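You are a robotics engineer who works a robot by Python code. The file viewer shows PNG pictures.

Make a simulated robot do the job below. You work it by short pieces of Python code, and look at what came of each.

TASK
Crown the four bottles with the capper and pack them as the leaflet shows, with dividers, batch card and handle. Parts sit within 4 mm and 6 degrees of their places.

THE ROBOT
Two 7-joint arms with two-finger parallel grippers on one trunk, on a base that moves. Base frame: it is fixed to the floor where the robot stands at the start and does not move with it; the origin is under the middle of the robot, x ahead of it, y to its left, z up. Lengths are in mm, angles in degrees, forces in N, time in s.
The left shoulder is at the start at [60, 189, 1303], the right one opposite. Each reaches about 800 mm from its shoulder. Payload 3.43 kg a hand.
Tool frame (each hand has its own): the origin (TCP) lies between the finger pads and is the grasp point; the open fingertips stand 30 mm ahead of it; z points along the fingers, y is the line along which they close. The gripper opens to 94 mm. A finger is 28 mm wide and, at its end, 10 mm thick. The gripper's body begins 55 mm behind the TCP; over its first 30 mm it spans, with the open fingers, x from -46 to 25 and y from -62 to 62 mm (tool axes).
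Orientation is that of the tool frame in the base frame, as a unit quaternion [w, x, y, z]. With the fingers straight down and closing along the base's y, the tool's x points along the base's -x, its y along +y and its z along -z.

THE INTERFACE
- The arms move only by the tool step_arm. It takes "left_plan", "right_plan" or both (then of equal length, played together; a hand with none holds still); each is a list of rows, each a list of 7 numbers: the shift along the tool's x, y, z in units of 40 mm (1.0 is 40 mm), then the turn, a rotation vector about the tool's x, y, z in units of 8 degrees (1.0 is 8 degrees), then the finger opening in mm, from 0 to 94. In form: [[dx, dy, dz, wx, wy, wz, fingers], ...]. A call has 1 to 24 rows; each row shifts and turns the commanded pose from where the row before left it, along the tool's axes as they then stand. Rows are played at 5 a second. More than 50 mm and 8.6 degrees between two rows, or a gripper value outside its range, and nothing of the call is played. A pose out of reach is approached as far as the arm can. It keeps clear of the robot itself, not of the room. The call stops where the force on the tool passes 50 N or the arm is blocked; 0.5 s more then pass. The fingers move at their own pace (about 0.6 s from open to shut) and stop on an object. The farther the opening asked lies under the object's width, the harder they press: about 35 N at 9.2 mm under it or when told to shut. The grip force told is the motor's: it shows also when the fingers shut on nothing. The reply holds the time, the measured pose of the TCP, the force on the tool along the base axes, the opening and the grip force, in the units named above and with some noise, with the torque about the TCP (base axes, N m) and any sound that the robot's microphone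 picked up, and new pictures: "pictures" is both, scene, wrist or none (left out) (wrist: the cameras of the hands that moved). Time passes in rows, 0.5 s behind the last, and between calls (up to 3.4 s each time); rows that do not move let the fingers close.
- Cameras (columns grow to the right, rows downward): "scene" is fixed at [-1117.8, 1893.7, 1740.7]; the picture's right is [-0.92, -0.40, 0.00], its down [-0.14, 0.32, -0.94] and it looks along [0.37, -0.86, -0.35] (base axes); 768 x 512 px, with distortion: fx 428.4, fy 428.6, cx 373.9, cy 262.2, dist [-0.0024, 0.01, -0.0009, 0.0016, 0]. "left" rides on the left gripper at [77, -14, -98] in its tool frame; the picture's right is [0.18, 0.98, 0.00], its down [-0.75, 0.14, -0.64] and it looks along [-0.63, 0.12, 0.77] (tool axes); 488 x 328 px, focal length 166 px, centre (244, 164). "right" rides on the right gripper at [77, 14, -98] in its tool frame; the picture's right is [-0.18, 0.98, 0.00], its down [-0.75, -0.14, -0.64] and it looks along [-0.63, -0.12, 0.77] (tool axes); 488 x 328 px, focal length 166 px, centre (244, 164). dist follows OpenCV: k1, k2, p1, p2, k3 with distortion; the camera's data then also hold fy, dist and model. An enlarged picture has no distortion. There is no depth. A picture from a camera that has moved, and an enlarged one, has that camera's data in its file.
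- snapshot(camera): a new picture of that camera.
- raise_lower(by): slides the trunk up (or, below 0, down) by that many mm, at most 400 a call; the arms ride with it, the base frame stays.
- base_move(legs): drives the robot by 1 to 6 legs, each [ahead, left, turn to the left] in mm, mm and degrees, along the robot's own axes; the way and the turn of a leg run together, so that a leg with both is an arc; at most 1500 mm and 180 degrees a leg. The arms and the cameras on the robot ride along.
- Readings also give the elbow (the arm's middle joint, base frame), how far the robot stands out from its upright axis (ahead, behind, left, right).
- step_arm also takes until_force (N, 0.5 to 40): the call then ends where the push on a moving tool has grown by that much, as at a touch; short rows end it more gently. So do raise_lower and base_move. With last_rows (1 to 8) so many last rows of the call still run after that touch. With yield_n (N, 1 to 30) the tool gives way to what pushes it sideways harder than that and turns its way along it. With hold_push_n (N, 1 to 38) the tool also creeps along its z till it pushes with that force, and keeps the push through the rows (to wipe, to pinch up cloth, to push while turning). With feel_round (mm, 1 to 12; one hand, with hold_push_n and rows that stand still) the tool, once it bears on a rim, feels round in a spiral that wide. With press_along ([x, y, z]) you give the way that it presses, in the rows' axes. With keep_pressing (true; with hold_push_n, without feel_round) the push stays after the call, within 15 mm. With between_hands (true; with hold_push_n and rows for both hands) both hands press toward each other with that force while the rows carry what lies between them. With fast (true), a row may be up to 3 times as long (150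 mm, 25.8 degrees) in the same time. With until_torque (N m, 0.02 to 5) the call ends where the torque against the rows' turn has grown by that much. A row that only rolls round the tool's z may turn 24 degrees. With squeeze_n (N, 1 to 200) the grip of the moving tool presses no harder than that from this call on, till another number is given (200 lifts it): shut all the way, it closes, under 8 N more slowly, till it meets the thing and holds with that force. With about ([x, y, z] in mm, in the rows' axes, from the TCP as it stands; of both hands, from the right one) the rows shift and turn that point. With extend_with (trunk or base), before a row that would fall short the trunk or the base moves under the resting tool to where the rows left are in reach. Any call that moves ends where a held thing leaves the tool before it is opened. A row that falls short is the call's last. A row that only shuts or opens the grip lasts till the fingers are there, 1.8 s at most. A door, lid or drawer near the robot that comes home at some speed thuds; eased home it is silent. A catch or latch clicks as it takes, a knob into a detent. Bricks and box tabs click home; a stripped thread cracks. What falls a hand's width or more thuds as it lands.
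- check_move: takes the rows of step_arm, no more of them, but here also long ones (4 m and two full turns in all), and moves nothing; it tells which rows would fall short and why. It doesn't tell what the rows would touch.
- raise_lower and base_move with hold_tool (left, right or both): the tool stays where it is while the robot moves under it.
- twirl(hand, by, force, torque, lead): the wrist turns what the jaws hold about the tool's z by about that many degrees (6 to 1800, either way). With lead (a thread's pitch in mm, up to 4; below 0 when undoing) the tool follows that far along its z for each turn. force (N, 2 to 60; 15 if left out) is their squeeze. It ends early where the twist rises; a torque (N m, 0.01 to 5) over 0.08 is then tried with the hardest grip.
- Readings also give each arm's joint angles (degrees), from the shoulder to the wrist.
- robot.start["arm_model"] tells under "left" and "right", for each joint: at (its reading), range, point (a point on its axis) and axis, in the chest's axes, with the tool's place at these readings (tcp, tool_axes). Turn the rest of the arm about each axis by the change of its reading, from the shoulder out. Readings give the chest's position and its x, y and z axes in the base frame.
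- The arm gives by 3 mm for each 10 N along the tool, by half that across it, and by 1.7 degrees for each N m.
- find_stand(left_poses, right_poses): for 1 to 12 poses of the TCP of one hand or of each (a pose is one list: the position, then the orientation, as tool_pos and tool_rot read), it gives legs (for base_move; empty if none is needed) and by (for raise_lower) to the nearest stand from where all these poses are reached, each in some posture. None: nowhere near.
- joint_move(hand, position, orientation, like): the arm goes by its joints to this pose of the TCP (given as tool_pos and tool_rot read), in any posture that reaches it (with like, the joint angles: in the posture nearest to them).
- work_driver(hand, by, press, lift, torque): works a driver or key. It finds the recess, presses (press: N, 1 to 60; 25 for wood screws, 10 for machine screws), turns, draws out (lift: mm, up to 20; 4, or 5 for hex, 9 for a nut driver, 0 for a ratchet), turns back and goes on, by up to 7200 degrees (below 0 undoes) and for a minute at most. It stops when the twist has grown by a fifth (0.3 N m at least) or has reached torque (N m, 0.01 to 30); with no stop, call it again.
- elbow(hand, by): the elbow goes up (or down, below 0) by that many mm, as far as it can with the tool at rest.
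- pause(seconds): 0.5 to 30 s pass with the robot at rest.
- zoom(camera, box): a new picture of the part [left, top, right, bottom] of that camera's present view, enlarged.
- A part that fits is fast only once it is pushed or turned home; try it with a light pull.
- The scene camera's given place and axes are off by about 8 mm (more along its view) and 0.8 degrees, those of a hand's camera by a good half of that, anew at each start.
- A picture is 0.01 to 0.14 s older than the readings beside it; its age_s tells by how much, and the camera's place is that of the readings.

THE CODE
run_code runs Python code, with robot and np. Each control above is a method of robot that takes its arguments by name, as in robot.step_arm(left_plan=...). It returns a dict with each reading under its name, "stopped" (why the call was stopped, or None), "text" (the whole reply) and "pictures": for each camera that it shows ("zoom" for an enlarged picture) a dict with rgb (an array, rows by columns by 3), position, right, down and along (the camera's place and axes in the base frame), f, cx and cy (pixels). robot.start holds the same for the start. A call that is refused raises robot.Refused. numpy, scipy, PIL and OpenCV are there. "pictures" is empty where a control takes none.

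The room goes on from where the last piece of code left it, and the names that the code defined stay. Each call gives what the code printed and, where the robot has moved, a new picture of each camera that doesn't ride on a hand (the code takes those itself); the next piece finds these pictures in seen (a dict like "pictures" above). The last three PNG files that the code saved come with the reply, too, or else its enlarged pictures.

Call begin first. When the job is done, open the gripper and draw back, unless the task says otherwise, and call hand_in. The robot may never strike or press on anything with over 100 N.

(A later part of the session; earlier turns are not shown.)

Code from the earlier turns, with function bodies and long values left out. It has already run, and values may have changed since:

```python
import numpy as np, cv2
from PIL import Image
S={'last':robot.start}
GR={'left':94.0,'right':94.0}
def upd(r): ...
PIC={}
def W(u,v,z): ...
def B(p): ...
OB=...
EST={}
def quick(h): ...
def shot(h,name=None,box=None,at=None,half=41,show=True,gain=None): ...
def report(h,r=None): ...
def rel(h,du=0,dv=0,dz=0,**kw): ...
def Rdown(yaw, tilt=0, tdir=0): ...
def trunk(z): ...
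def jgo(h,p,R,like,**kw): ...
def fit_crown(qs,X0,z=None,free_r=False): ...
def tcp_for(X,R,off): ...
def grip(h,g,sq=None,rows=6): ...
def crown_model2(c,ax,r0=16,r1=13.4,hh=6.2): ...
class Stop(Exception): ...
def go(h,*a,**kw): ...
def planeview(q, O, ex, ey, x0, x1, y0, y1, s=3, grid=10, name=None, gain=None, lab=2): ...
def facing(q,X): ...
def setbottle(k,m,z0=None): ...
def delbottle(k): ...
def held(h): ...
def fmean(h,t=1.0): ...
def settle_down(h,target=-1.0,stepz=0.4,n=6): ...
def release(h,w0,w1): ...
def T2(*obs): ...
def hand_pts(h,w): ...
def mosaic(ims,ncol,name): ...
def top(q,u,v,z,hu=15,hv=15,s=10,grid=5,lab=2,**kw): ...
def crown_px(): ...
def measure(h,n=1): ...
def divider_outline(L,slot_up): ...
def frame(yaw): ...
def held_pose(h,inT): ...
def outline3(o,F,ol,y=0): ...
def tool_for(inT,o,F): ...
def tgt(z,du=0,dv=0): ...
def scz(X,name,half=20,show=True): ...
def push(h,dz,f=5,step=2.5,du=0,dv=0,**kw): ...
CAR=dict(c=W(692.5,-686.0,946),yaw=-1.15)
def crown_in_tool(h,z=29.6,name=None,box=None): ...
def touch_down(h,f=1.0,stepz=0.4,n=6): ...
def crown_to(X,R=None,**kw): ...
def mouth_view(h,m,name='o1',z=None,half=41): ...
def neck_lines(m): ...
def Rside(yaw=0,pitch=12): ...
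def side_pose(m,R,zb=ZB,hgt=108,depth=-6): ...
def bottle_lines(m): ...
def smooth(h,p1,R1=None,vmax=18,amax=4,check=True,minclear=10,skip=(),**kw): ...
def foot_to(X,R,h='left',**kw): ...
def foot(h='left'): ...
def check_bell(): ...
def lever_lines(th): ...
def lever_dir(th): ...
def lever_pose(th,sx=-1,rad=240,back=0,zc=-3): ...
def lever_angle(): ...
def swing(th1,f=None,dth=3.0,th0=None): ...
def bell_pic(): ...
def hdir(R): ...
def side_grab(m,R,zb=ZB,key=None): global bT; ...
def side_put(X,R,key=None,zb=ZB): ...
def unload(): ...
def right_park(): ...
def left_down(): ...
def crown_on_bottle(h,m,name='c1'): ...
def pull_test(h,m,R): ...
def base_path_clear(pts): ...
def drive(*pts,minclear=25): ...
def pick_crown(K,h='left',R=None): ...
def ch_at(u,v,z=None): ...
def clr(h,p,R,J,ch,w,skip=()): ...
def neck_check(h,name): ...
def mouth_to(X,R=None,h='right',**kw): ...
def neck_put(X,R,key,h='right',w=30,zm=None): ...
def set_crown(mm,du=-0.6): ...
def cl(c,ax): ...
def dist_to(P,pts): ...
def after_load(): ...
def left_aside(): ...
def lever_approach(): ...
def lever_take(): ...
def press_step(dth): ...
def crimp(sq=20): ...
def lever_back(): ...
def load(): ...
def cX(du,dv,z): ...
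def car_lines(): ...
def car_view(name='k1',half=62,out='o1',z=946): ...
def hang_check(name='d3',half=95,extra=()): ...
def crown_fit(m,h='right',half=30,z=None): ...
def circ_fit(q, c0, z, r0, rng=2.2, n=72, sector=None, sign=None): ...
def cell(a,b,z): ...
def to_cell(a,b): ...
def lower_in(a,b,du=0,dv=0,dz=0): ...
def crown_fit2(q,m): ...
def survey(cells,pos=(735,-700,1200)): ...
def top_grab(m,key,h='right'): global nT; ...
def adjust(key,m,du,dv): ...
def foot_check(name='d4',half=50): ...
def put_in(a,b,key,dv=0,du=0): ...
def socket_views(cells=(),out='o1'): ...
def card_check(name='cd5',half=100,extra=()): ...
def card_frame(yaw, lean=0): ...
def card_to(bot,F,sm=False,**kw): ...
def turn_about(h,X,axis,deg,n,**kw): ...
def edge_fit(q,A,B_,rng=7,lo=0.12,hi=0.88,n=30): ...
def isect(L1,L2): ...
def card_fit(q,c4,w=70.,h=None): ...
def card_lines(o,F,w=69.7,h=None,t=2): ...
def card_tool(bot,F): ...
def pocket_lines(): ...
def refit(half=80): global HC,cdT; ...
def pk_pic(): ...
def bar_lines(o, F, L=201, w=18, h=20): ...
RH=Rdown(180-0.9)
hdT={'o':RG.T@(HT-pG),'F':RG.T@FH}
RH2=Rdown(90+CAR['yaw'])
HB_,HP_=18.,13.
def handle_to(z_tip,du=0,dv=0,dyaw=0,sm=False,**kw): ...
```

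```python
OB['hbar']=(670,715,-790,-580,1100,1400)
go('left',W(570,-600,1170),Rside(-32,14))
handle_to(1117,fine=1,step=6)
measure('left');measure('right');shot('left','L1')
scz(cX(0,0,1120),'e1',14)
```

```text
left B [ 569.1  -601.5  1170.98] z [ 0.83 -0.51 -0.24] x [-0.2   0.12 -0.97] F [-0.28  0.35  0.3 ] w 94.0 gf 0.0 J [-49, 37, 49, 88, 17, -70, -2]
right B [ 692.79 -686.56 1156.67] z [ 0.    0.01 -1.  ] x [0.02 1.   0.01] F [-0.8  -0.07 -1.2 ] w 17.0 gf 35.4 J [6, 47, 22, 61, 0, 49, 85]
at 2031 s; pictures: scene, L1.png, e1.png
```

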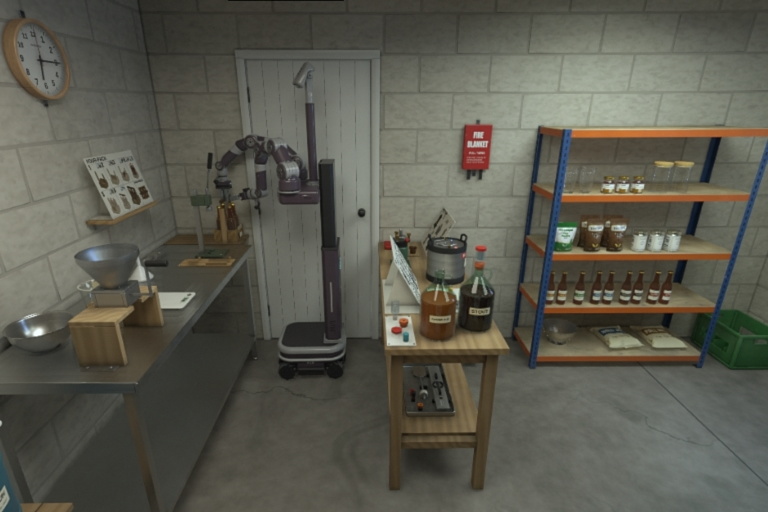

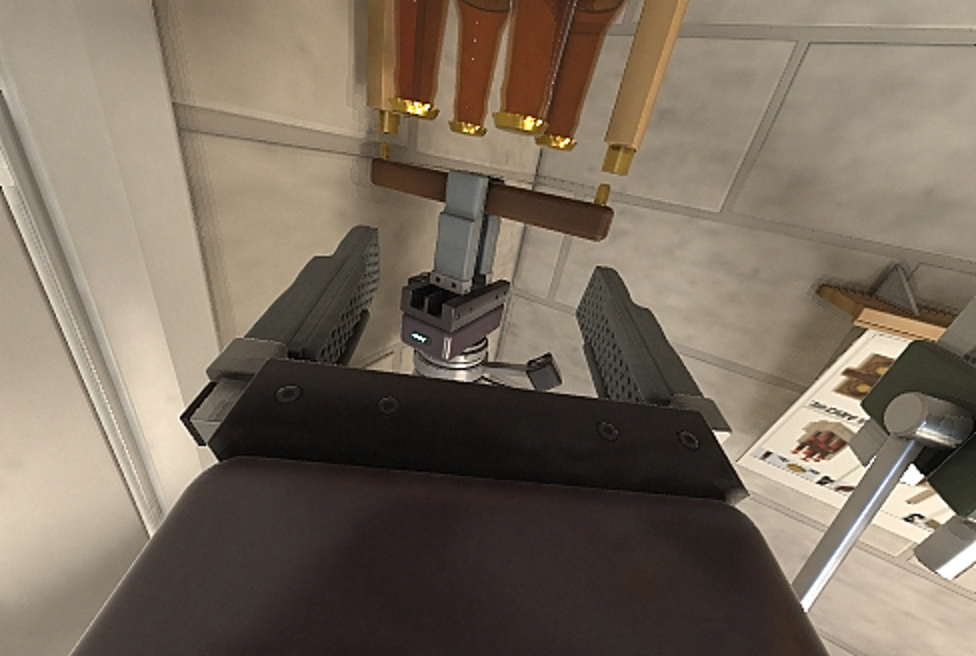

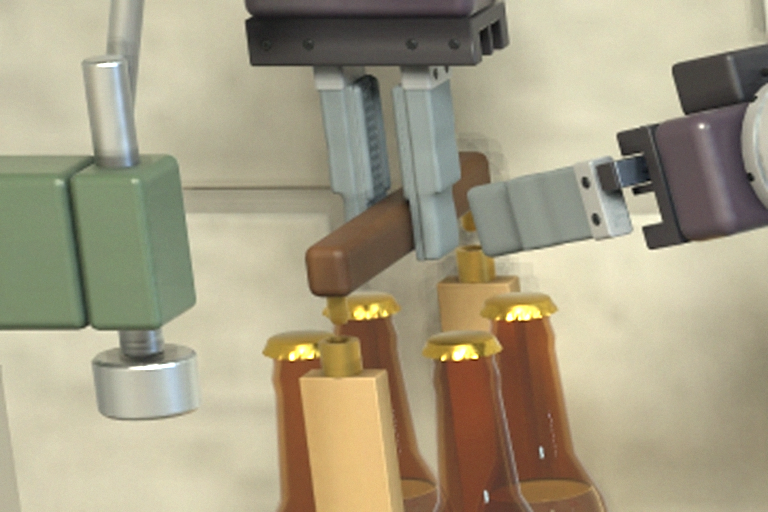

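```python
q=shot('left','a1',at=cX(0,90.5,1113),half=14)
q=shot('left','a2',at=cX(0,-90.5,1113),half=14)
q=shot('left','a0')
print(B(q['position']))
print(quick('right'),quick('left'))
```

```text
[ 463.98 -550.69 1120.04]
(array([ 916.32, -336.78, 1155.24]), array([[-0.41,  0.91, -0.  ],
       [ 0.91,  0.41, -0.  ],
       [ 0.  , -0.  , -1.  ]])) (array([ 767.84, -310.09, 1170.87]), array([[-0.24,  0.12,  0.96],
       [ 0.03,  0.99, -0.12],
       [-0.97, -0.  , -0.24]]))
at 2031 s; pictures: a1.png, a2.png, a0.png
```

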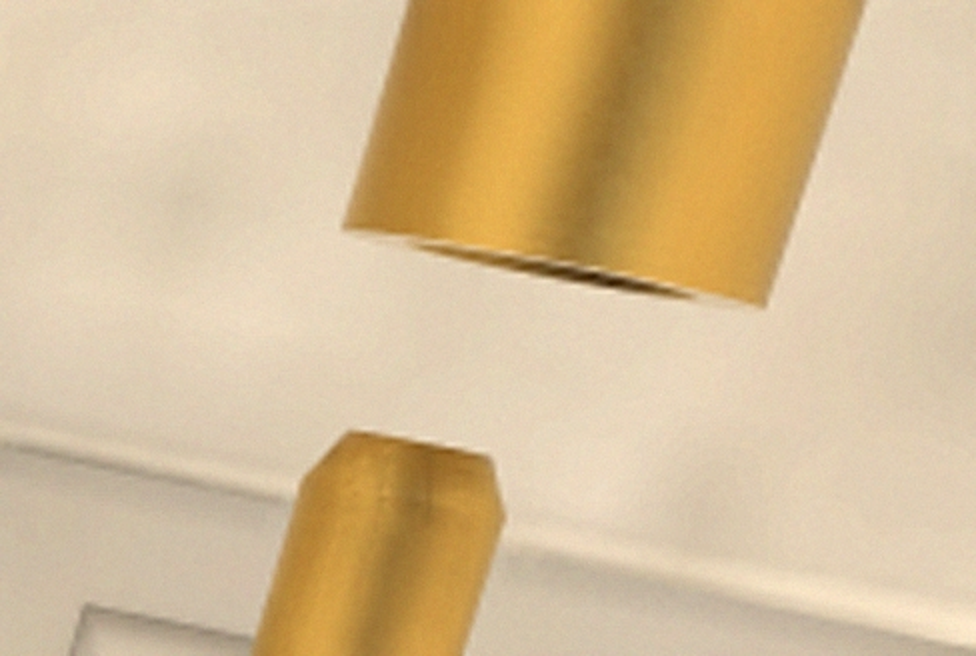

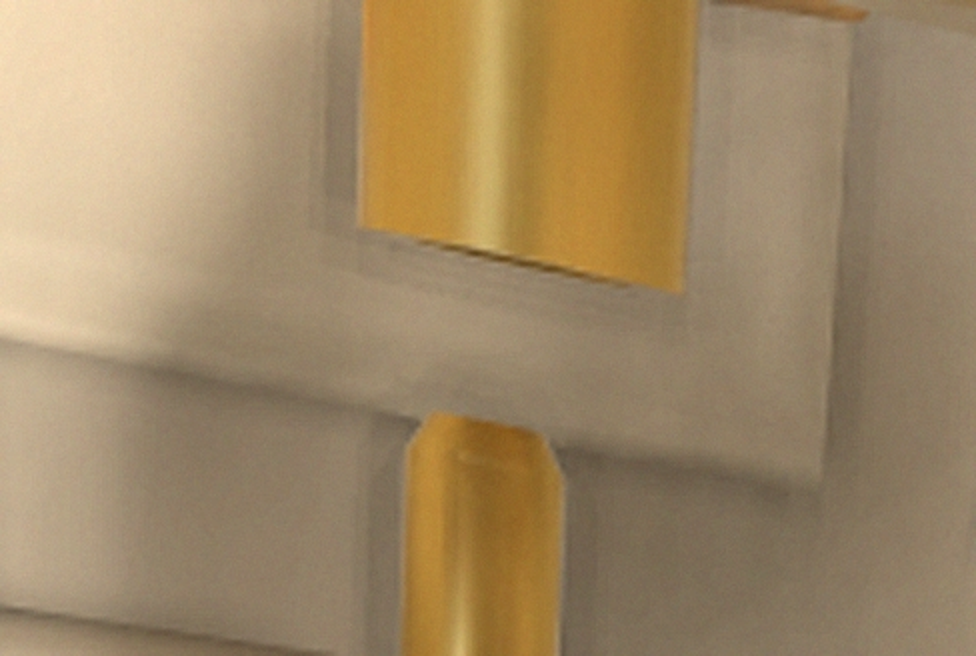

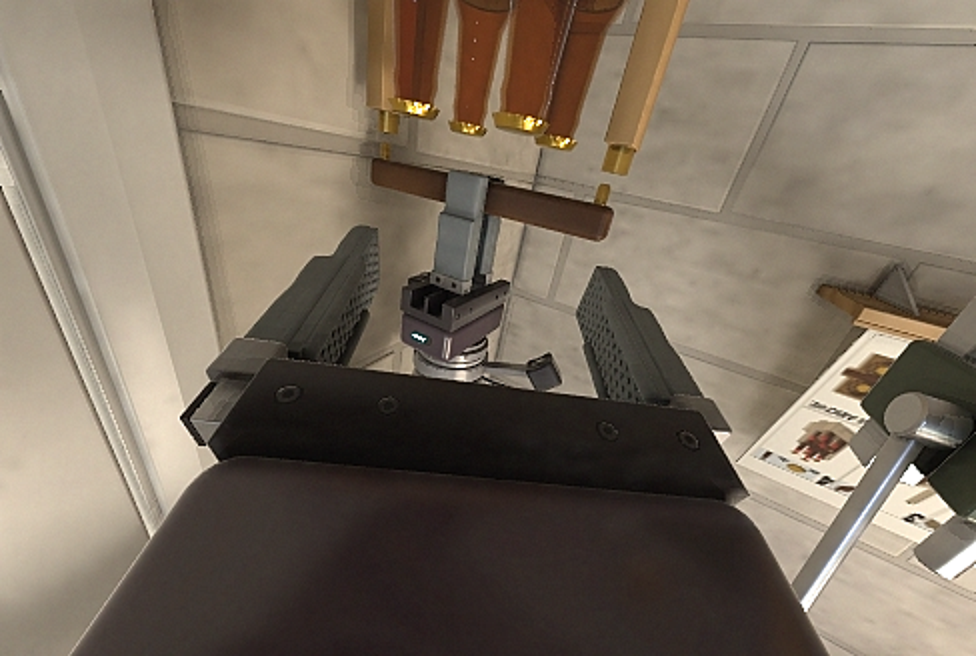

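```python
def sockview(q,X,name=None,hw=14,hh=14,s=24):
    q=PIC[q] if isinstance(q,str) else q
    d=X-q['position'];d[2]=0;d/=np.linalg.norm(d);ex=np.cross(d,[0,0,1.])
    print('ex(bench)',B(ex)-B(np.zeros(3)))
    return planeview(q,X,ex,np.array([0,0,1.]),-hw,hw,-hh,hh,s=s,grid=2,name=name)
im=np.hstack([sockview('a1',cX(0,90.5,1112)),sockview('a2',cX(0,-90.5,1112))]);Image.fromarray(im).save('b.png')
scz(cX(0,90.5,1113),'s1',half=12);scz(cX(0,-90.5,1113),'s2',half=12)
```

```text
ex(bench) [-0.19 -0.98  0.  ]
ex(bench) [-0.7  -0.71  0.  ]
at 2031 s; pictures: b.png, s1.png, s2.png
```

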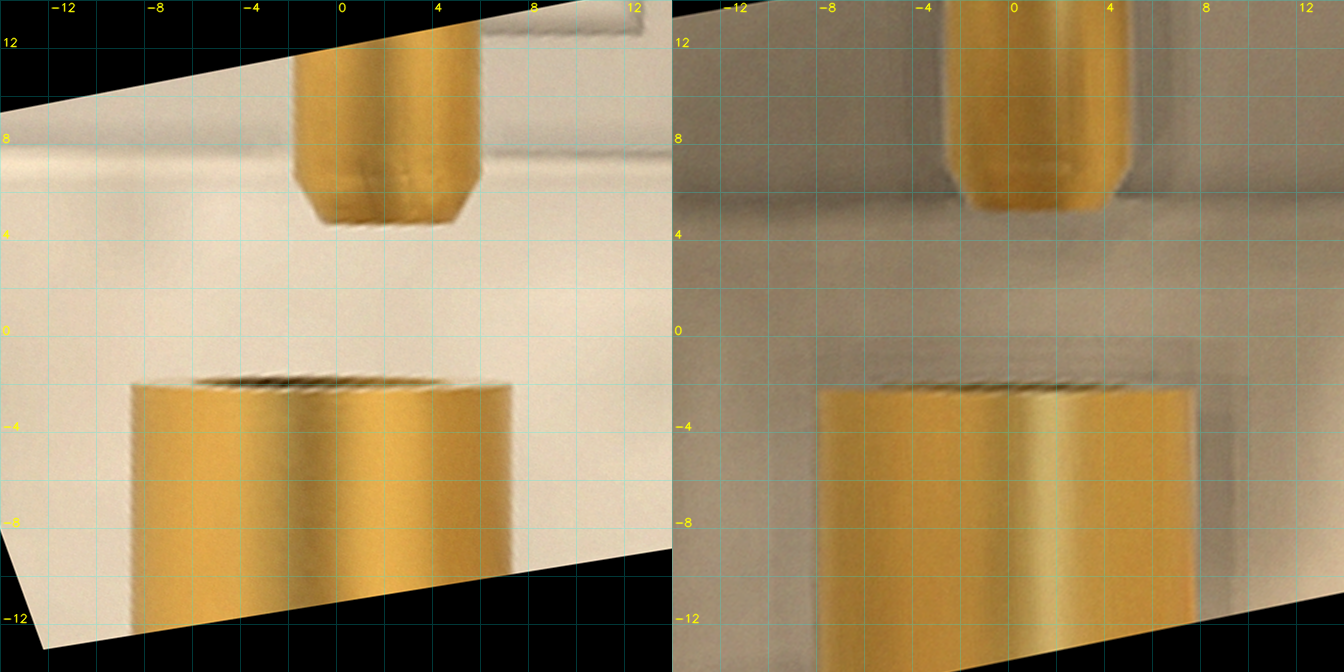

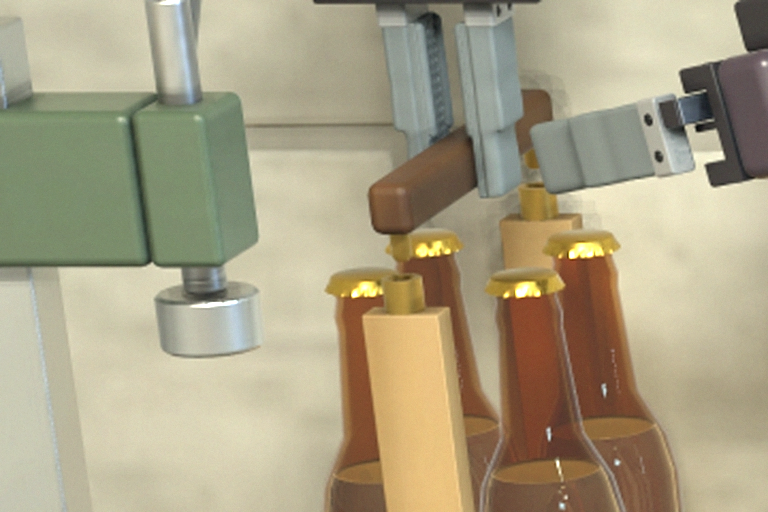

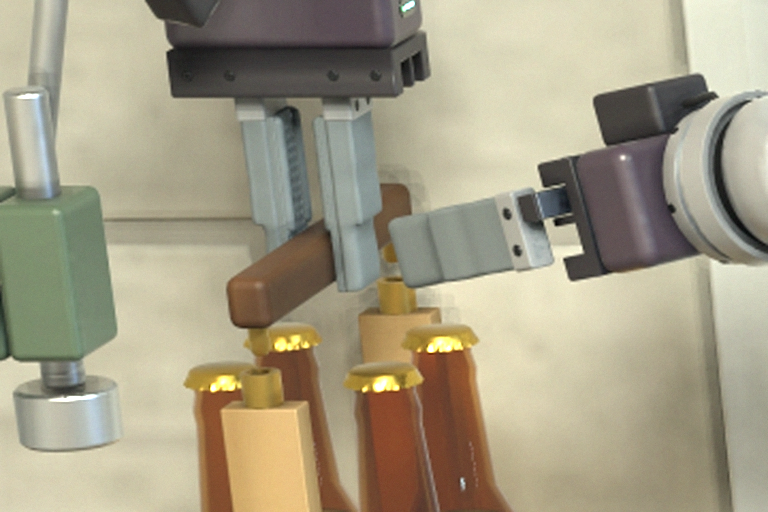

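```python
OB.pop('hbar',None) if isinstance(OB,dict) else None
print(B(EST['right'][0]))
rel('right',-1.6,3.1,-3,check=False,n=3)
def look2():
    shot('left','a1',at=cX(0,90.5,1113),half=14,show=False);shot('left','a2',at=cX(0,-90.5,1113),half=14,show=False)
    im=np.hstack([sockview('a1',cX(0,90.5,1112)),sockview('a2',cX(0,-90.5,1112))]);Image.fromarray(im).save('b.png')
    scz(cX(0,0,1113),'s1',half=12)
look2()
print(B(quick('right')[0]))
```

```text
[ 692.95 -687.66 1155.24]
right B [ 691.35 -684.56 1152.24] z [-0.  0. -1.] x [0.01 1.   0.  ] F [-0.03 -0.31  0.  ] w 17.0 gf 34.8 J [6, 47, 23, 62, 0, 48, 85]
ex(bench) [-0.19 -0.98  0.  ]
ex(bench) [-0.7  -0.71  0.  ]
[ 691.62 -684.39 1152.36]
at 2032 s; pictures: scene, b.png, s1.png
```

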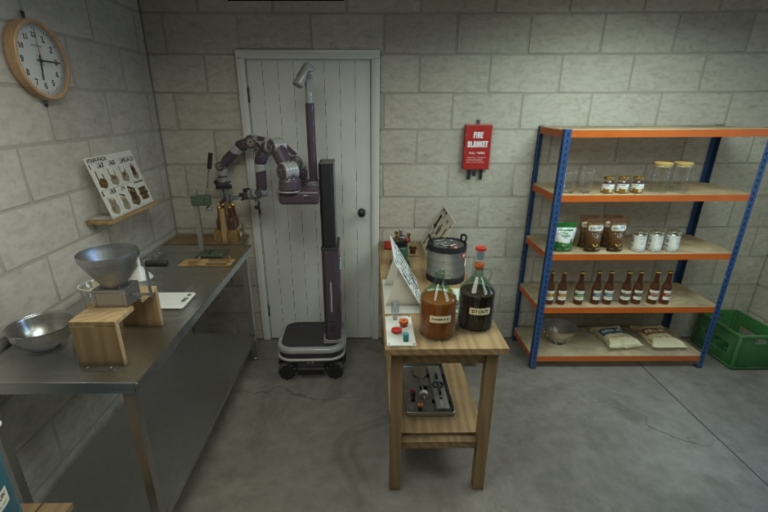

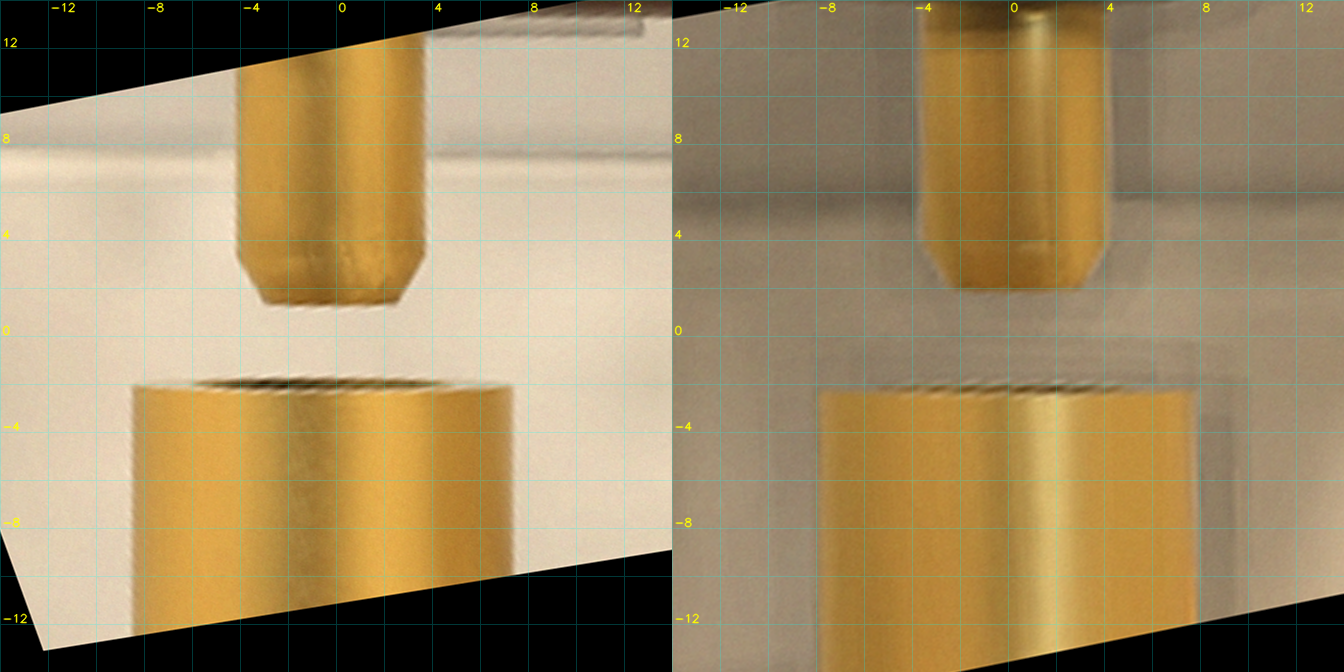

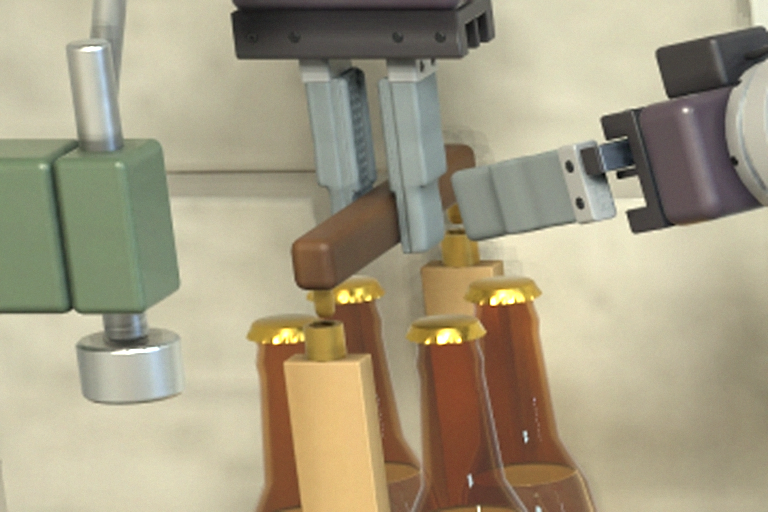

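```python
print(fmean('right',0.6))
push('right',-18,4,1.5)
look2()
```

```text
[-0.14  0.11 -0.44]
moved [ 0.86 -0.79 -5.7 ] now [ 692.47 -685.18 1146.66] F [ 1.07 -0.03  0.48] T [ 0.15 -0.05 -0.07] | stopped in row 7 (right hand): the force on the tool changed []
ex(bench) [-0.19 -0.98  0.  ]
ex(bench) [-0.7  -0.71  0.  ]
at 2035 s; pictures: scene, b.png, s1.png
```

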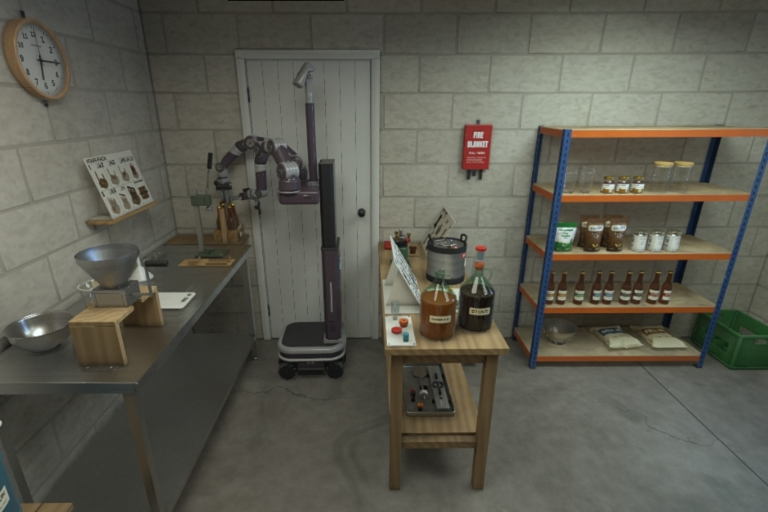

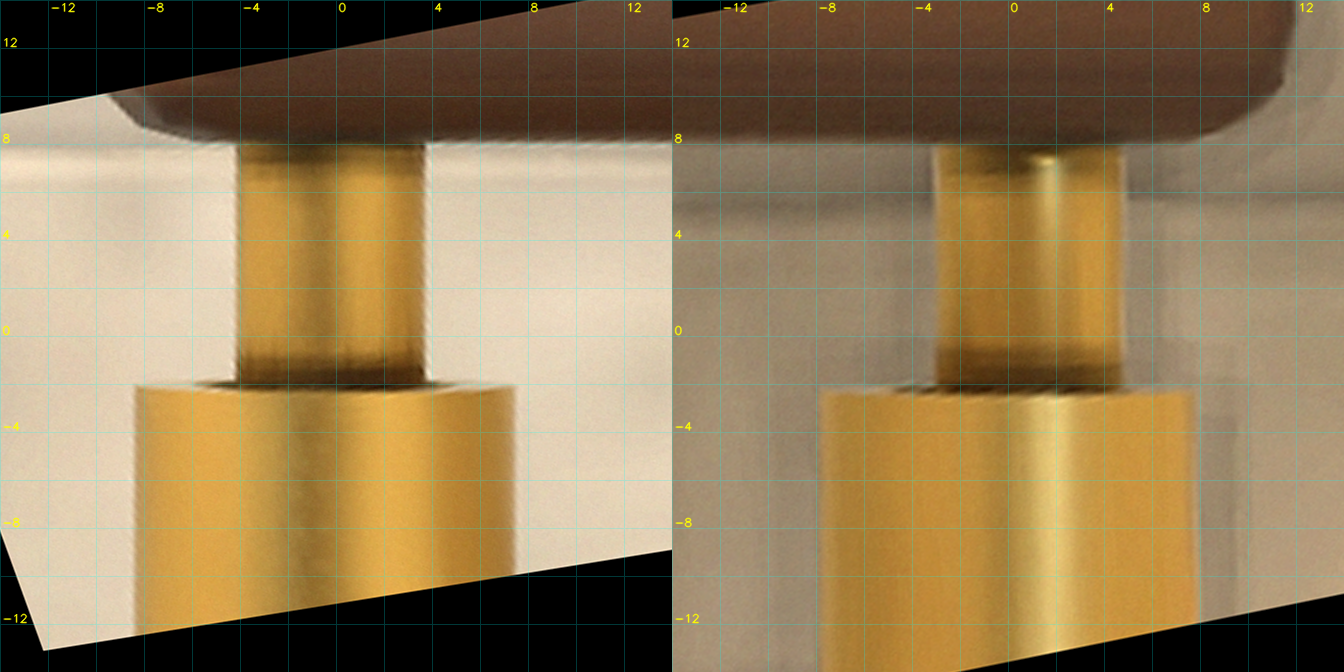

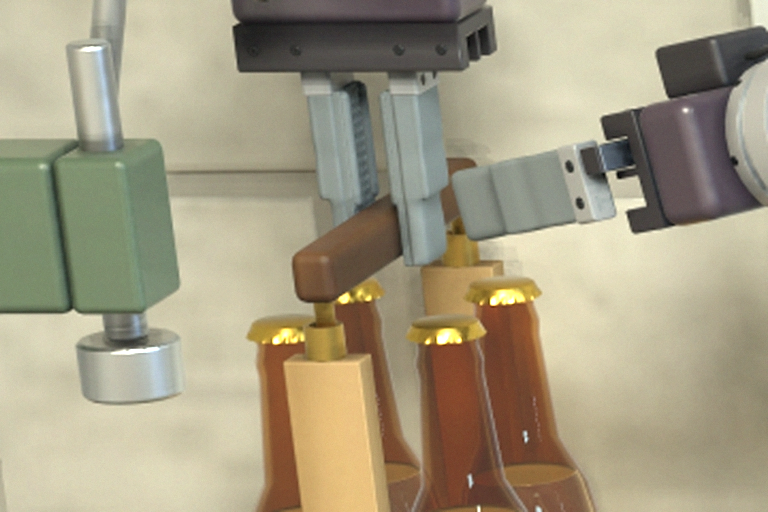

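```python
rel('right',0.6,0.3,0,check=False,n=2)
push('right',-12,10,1.0)
look2()
```

```text
right B [ 693.07 -684.88 1146.66] z [-0.  0. -1.] x [0.02 1.   0.  ] F [ 1.23  0.76 -0.3 ] w 17.0 gf 34.5 J [6, 48, 22, 61, 0, 48, 85]
moved [-0.74 -0.99 -9.23] now [ 692.34 -685.87 1137.43] F [ 2.33 -0.53  2.14] T [ 0.18 -0.07 -0.26] |  []
ex(bench) [-0.19 -0.98  0.  ]
ex(bench) [-0.7  -0.71  0.  ]
at 2039 s; pictures: scene, b.png, s1.png
```

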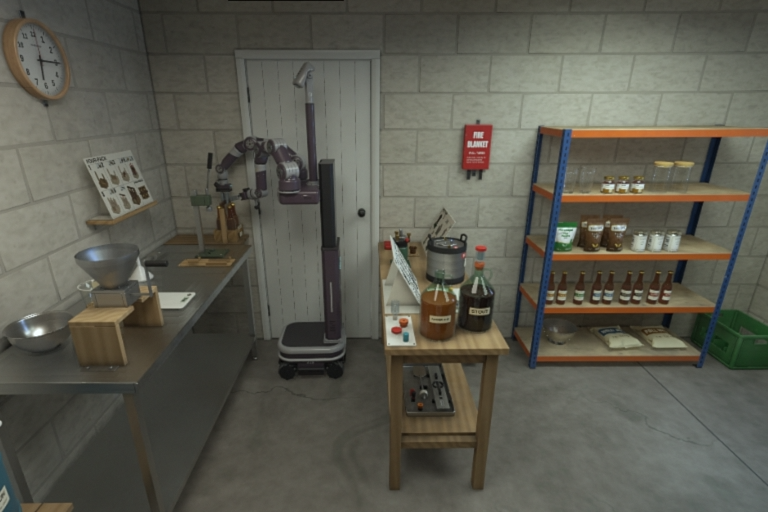

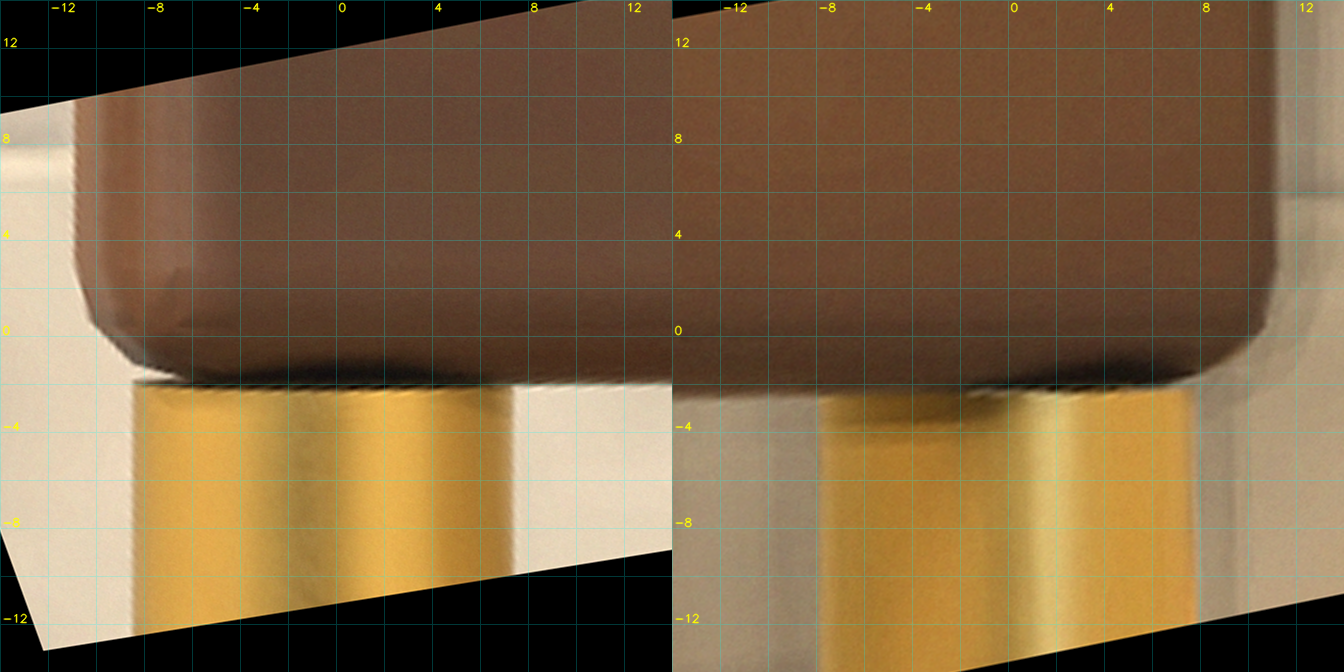

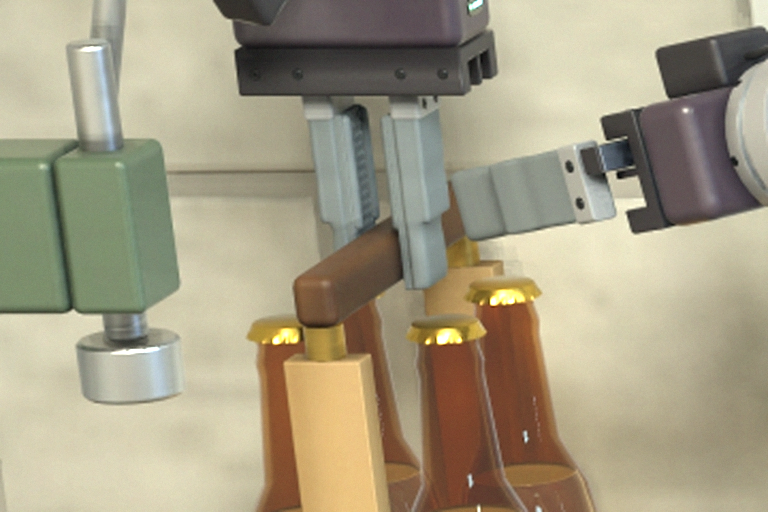

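```python
push('right',-10,25,1.0)
print(S['last']['text'][-600:])
look2()
```

```text
moved [-0.06  0.24  0.45] now [ 692.64 -685.13 1136.5 ] F [-1.22 -1.72 21.27] T [ 0.14  0.16 -0.12] |  ['heard: snap']
 1137.7]
right_tool_rot: [-0.001, 0.547, 0.837, 0.0]
right_force: [-0.2, -1.3, 20.6]
right_mean force: [-0.39, -2.07, 21.27]
right_torque: [0.06, 0.2, -0.12]
right_gripper_width: 17.0
right_grasp_force: 34.3
right_joint angles: [6.3, 50.4, 22.3, 59.6, 0.3, 47.8, 84.8]
right_elbow: [702.6, -405.0, 1497.2]
trunk travel left (down, up): [-955.0, 35.0]
robot x, y, heading: [302.1, -351.8, 25.3]
stands out: [613.0, 265.0, 281.0, 291.0]
chest position: [299.6, -351.9, 1382.5]
chest axes: [[0.906, 0.4233, 0.0004], [-0.4233, 0.906, 0.0004], [-0.0002, -0.0006, 1.0]]
stops so far: 5, the hardest at 71 N
ex(bench) [-0.19 -0.98  0.  ]
ex(bench) [-0.7  -0.71  0.  ]
at 2042 s; pictures: scene, b.png, s1.png
```

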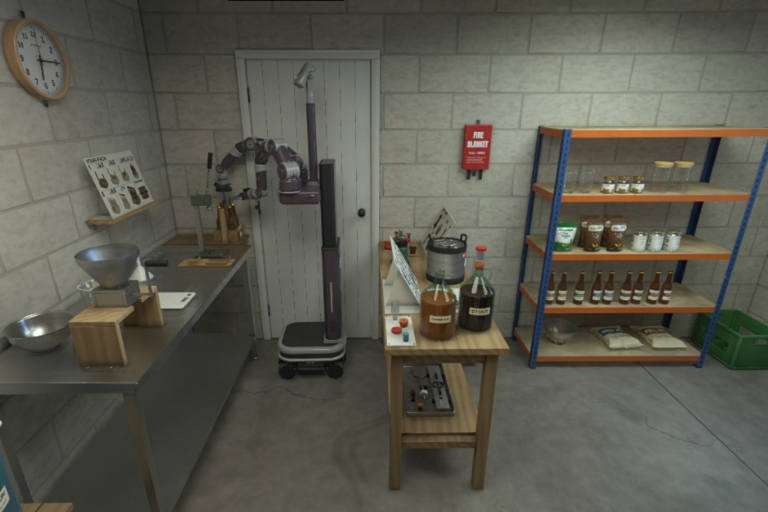

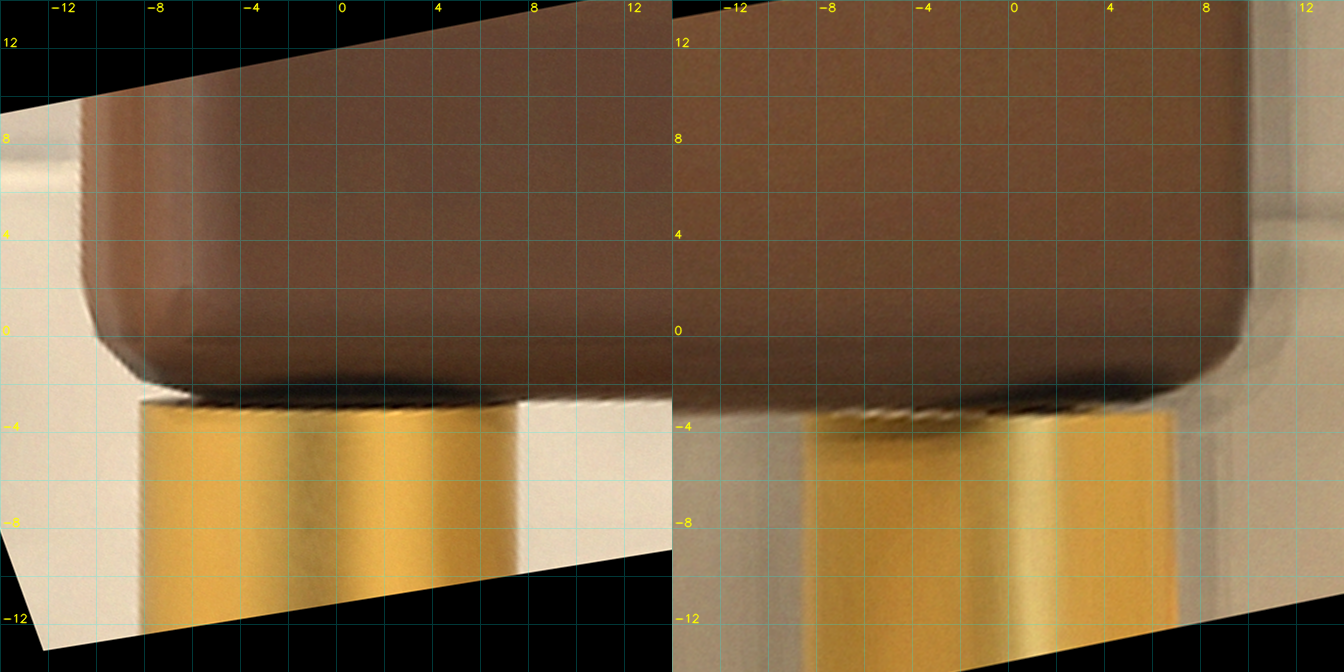

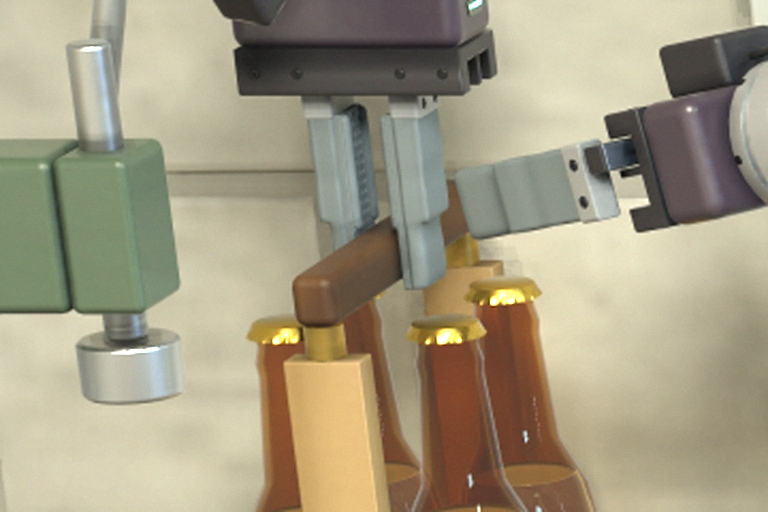

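```python
def nudge(h,dz,n=4):
    R=EST[h][1];d=R.T@np.array([0,0,dz/n])/40
    r=upd(robot.step_arm(**{h+'_plan':[[*map(float,d),0,0,0,float(GR[h])] for _ in range(n)]}))
    print('F',fmean(h,0.6),'p',B(quick(h)[0]),r['stopped'],[l for l in r['text'].split('\n') if 'heard' in l])
print(fmean('right',0.5))
nudge('right',4)
```

```text
[-1.25 -1.85 21.31]
F [-1.03 -1.11 15.1 ] p [ 692.64 -685.13 1136.5 ] None []
at 2044 s; pictures: scene
```

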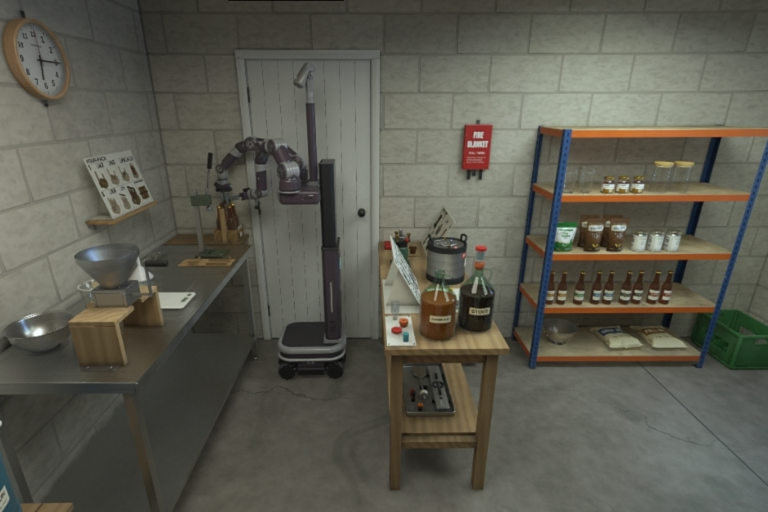

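```python
for i in range(8):
    nudge('right',2.0,n=2)
    fz=B(S['last']['right_mean force'])[2]
    if fz<-5: break
look2()
```

```text
F [-0.12 -0.51 11.08] p [ 692.68 -685.15 1136.5 ] None []
F [ 3.31 -0.65  6.6 ] p [ 692.64 -685.17 1136.49] None []
F [ 4.09 -0.19  0.15] p [ 692.55 -685.13 1136.49] None []
F [ 2.72 -0.05 -3.62] p [ 692.65 -685.14 1136.5 ] None []
F [ 2.82  0.51 -5.67] p [ 692.63 -685.14 1136.5 ] None []
ex(bench) [-0.19 -0.98  0.  ]
ex(bench) [-0.7  -0.71  0.  ]
at 2050 s; pictures: scene, b.png, s1.png
```

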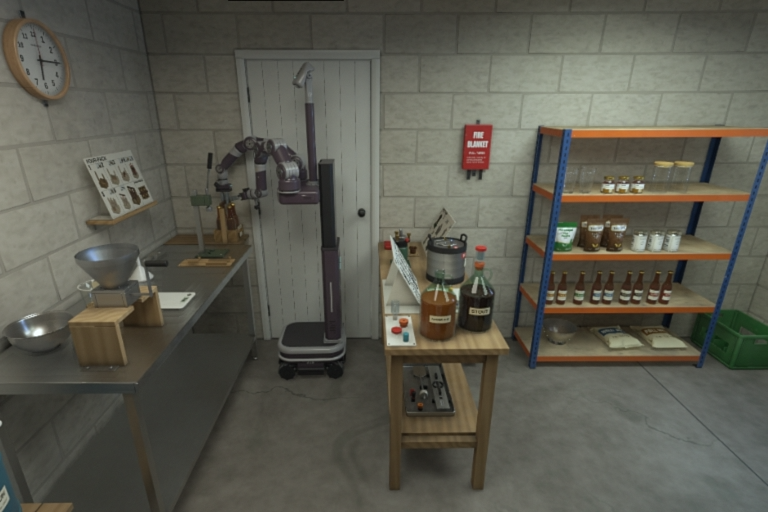

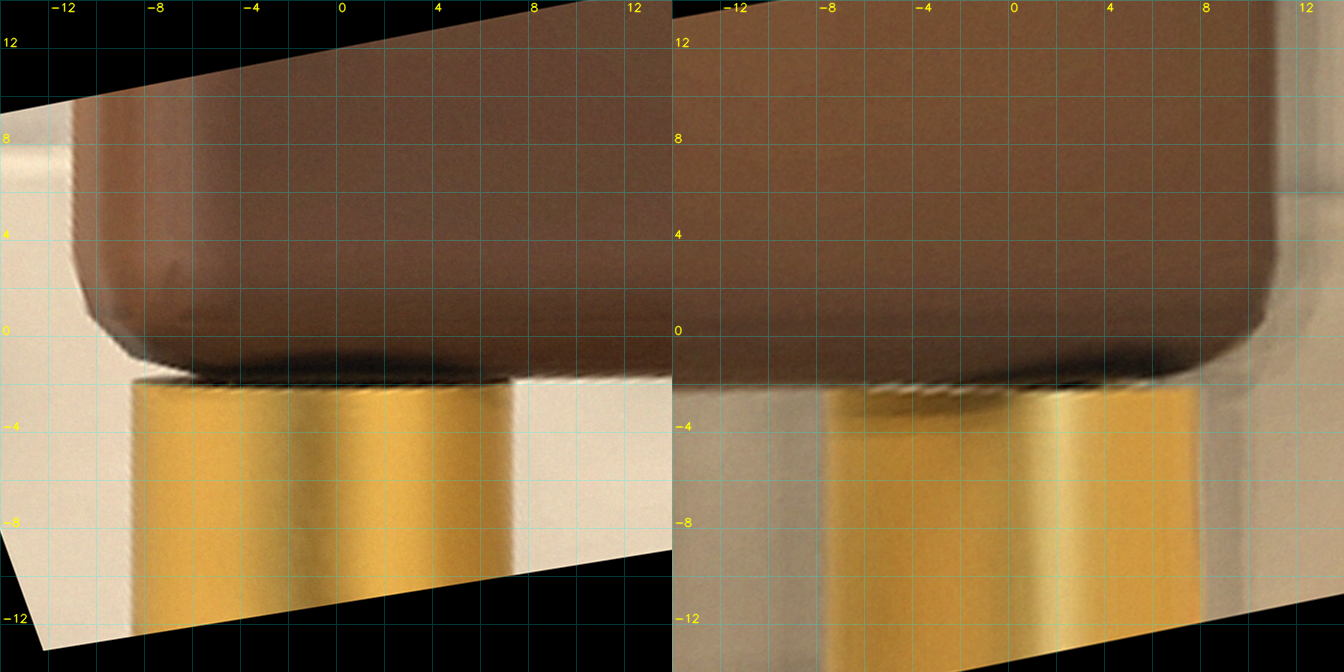

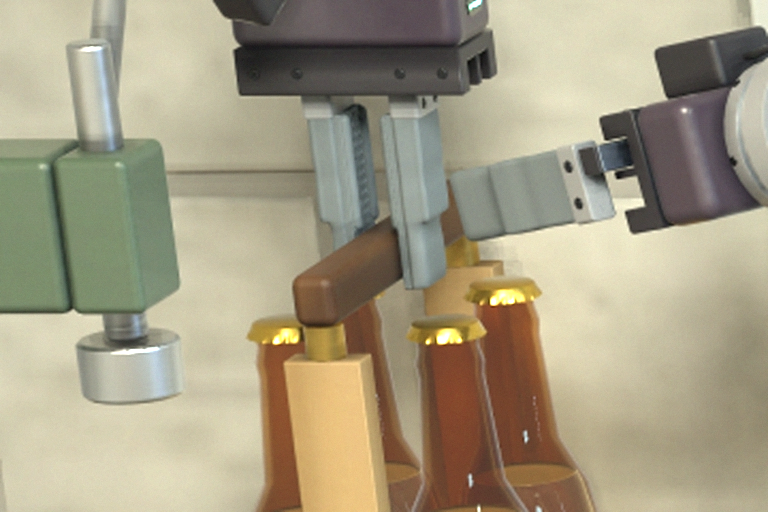

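```python
nudge('right',-3.0,n=3)
release('right',18,46)
p,R=measure('right') if False else quick('right');print(B(p))
EST['right']=(p,EST['right'][1])
rel('right',0,0,70,check=False)
look2()
```

```text
F [ 2.24 -2.31 -0.31] p [ 692.65 -685.12 1136.46] None []
released w 45.8 [-0.02 -0.76  0.5 ] None []
[ 691.57 -684.61 1136.39]
right B [ 692.77 -682.02 1205.32] z [-0.    0.01 -1.  ] x [0.02 1.   0.01] F [ 1.03 -0.14 -0.1 ] w 45.8 gf 0.0 J [6, 42, 21, 62, 0, 55, 85]
ex(bench) [-0.19 -0.98  0.  ]
ex(bench) [-0.7  -0.71  0.  ]
at 2055 s; pictures: scene, b.png, s1.png
```

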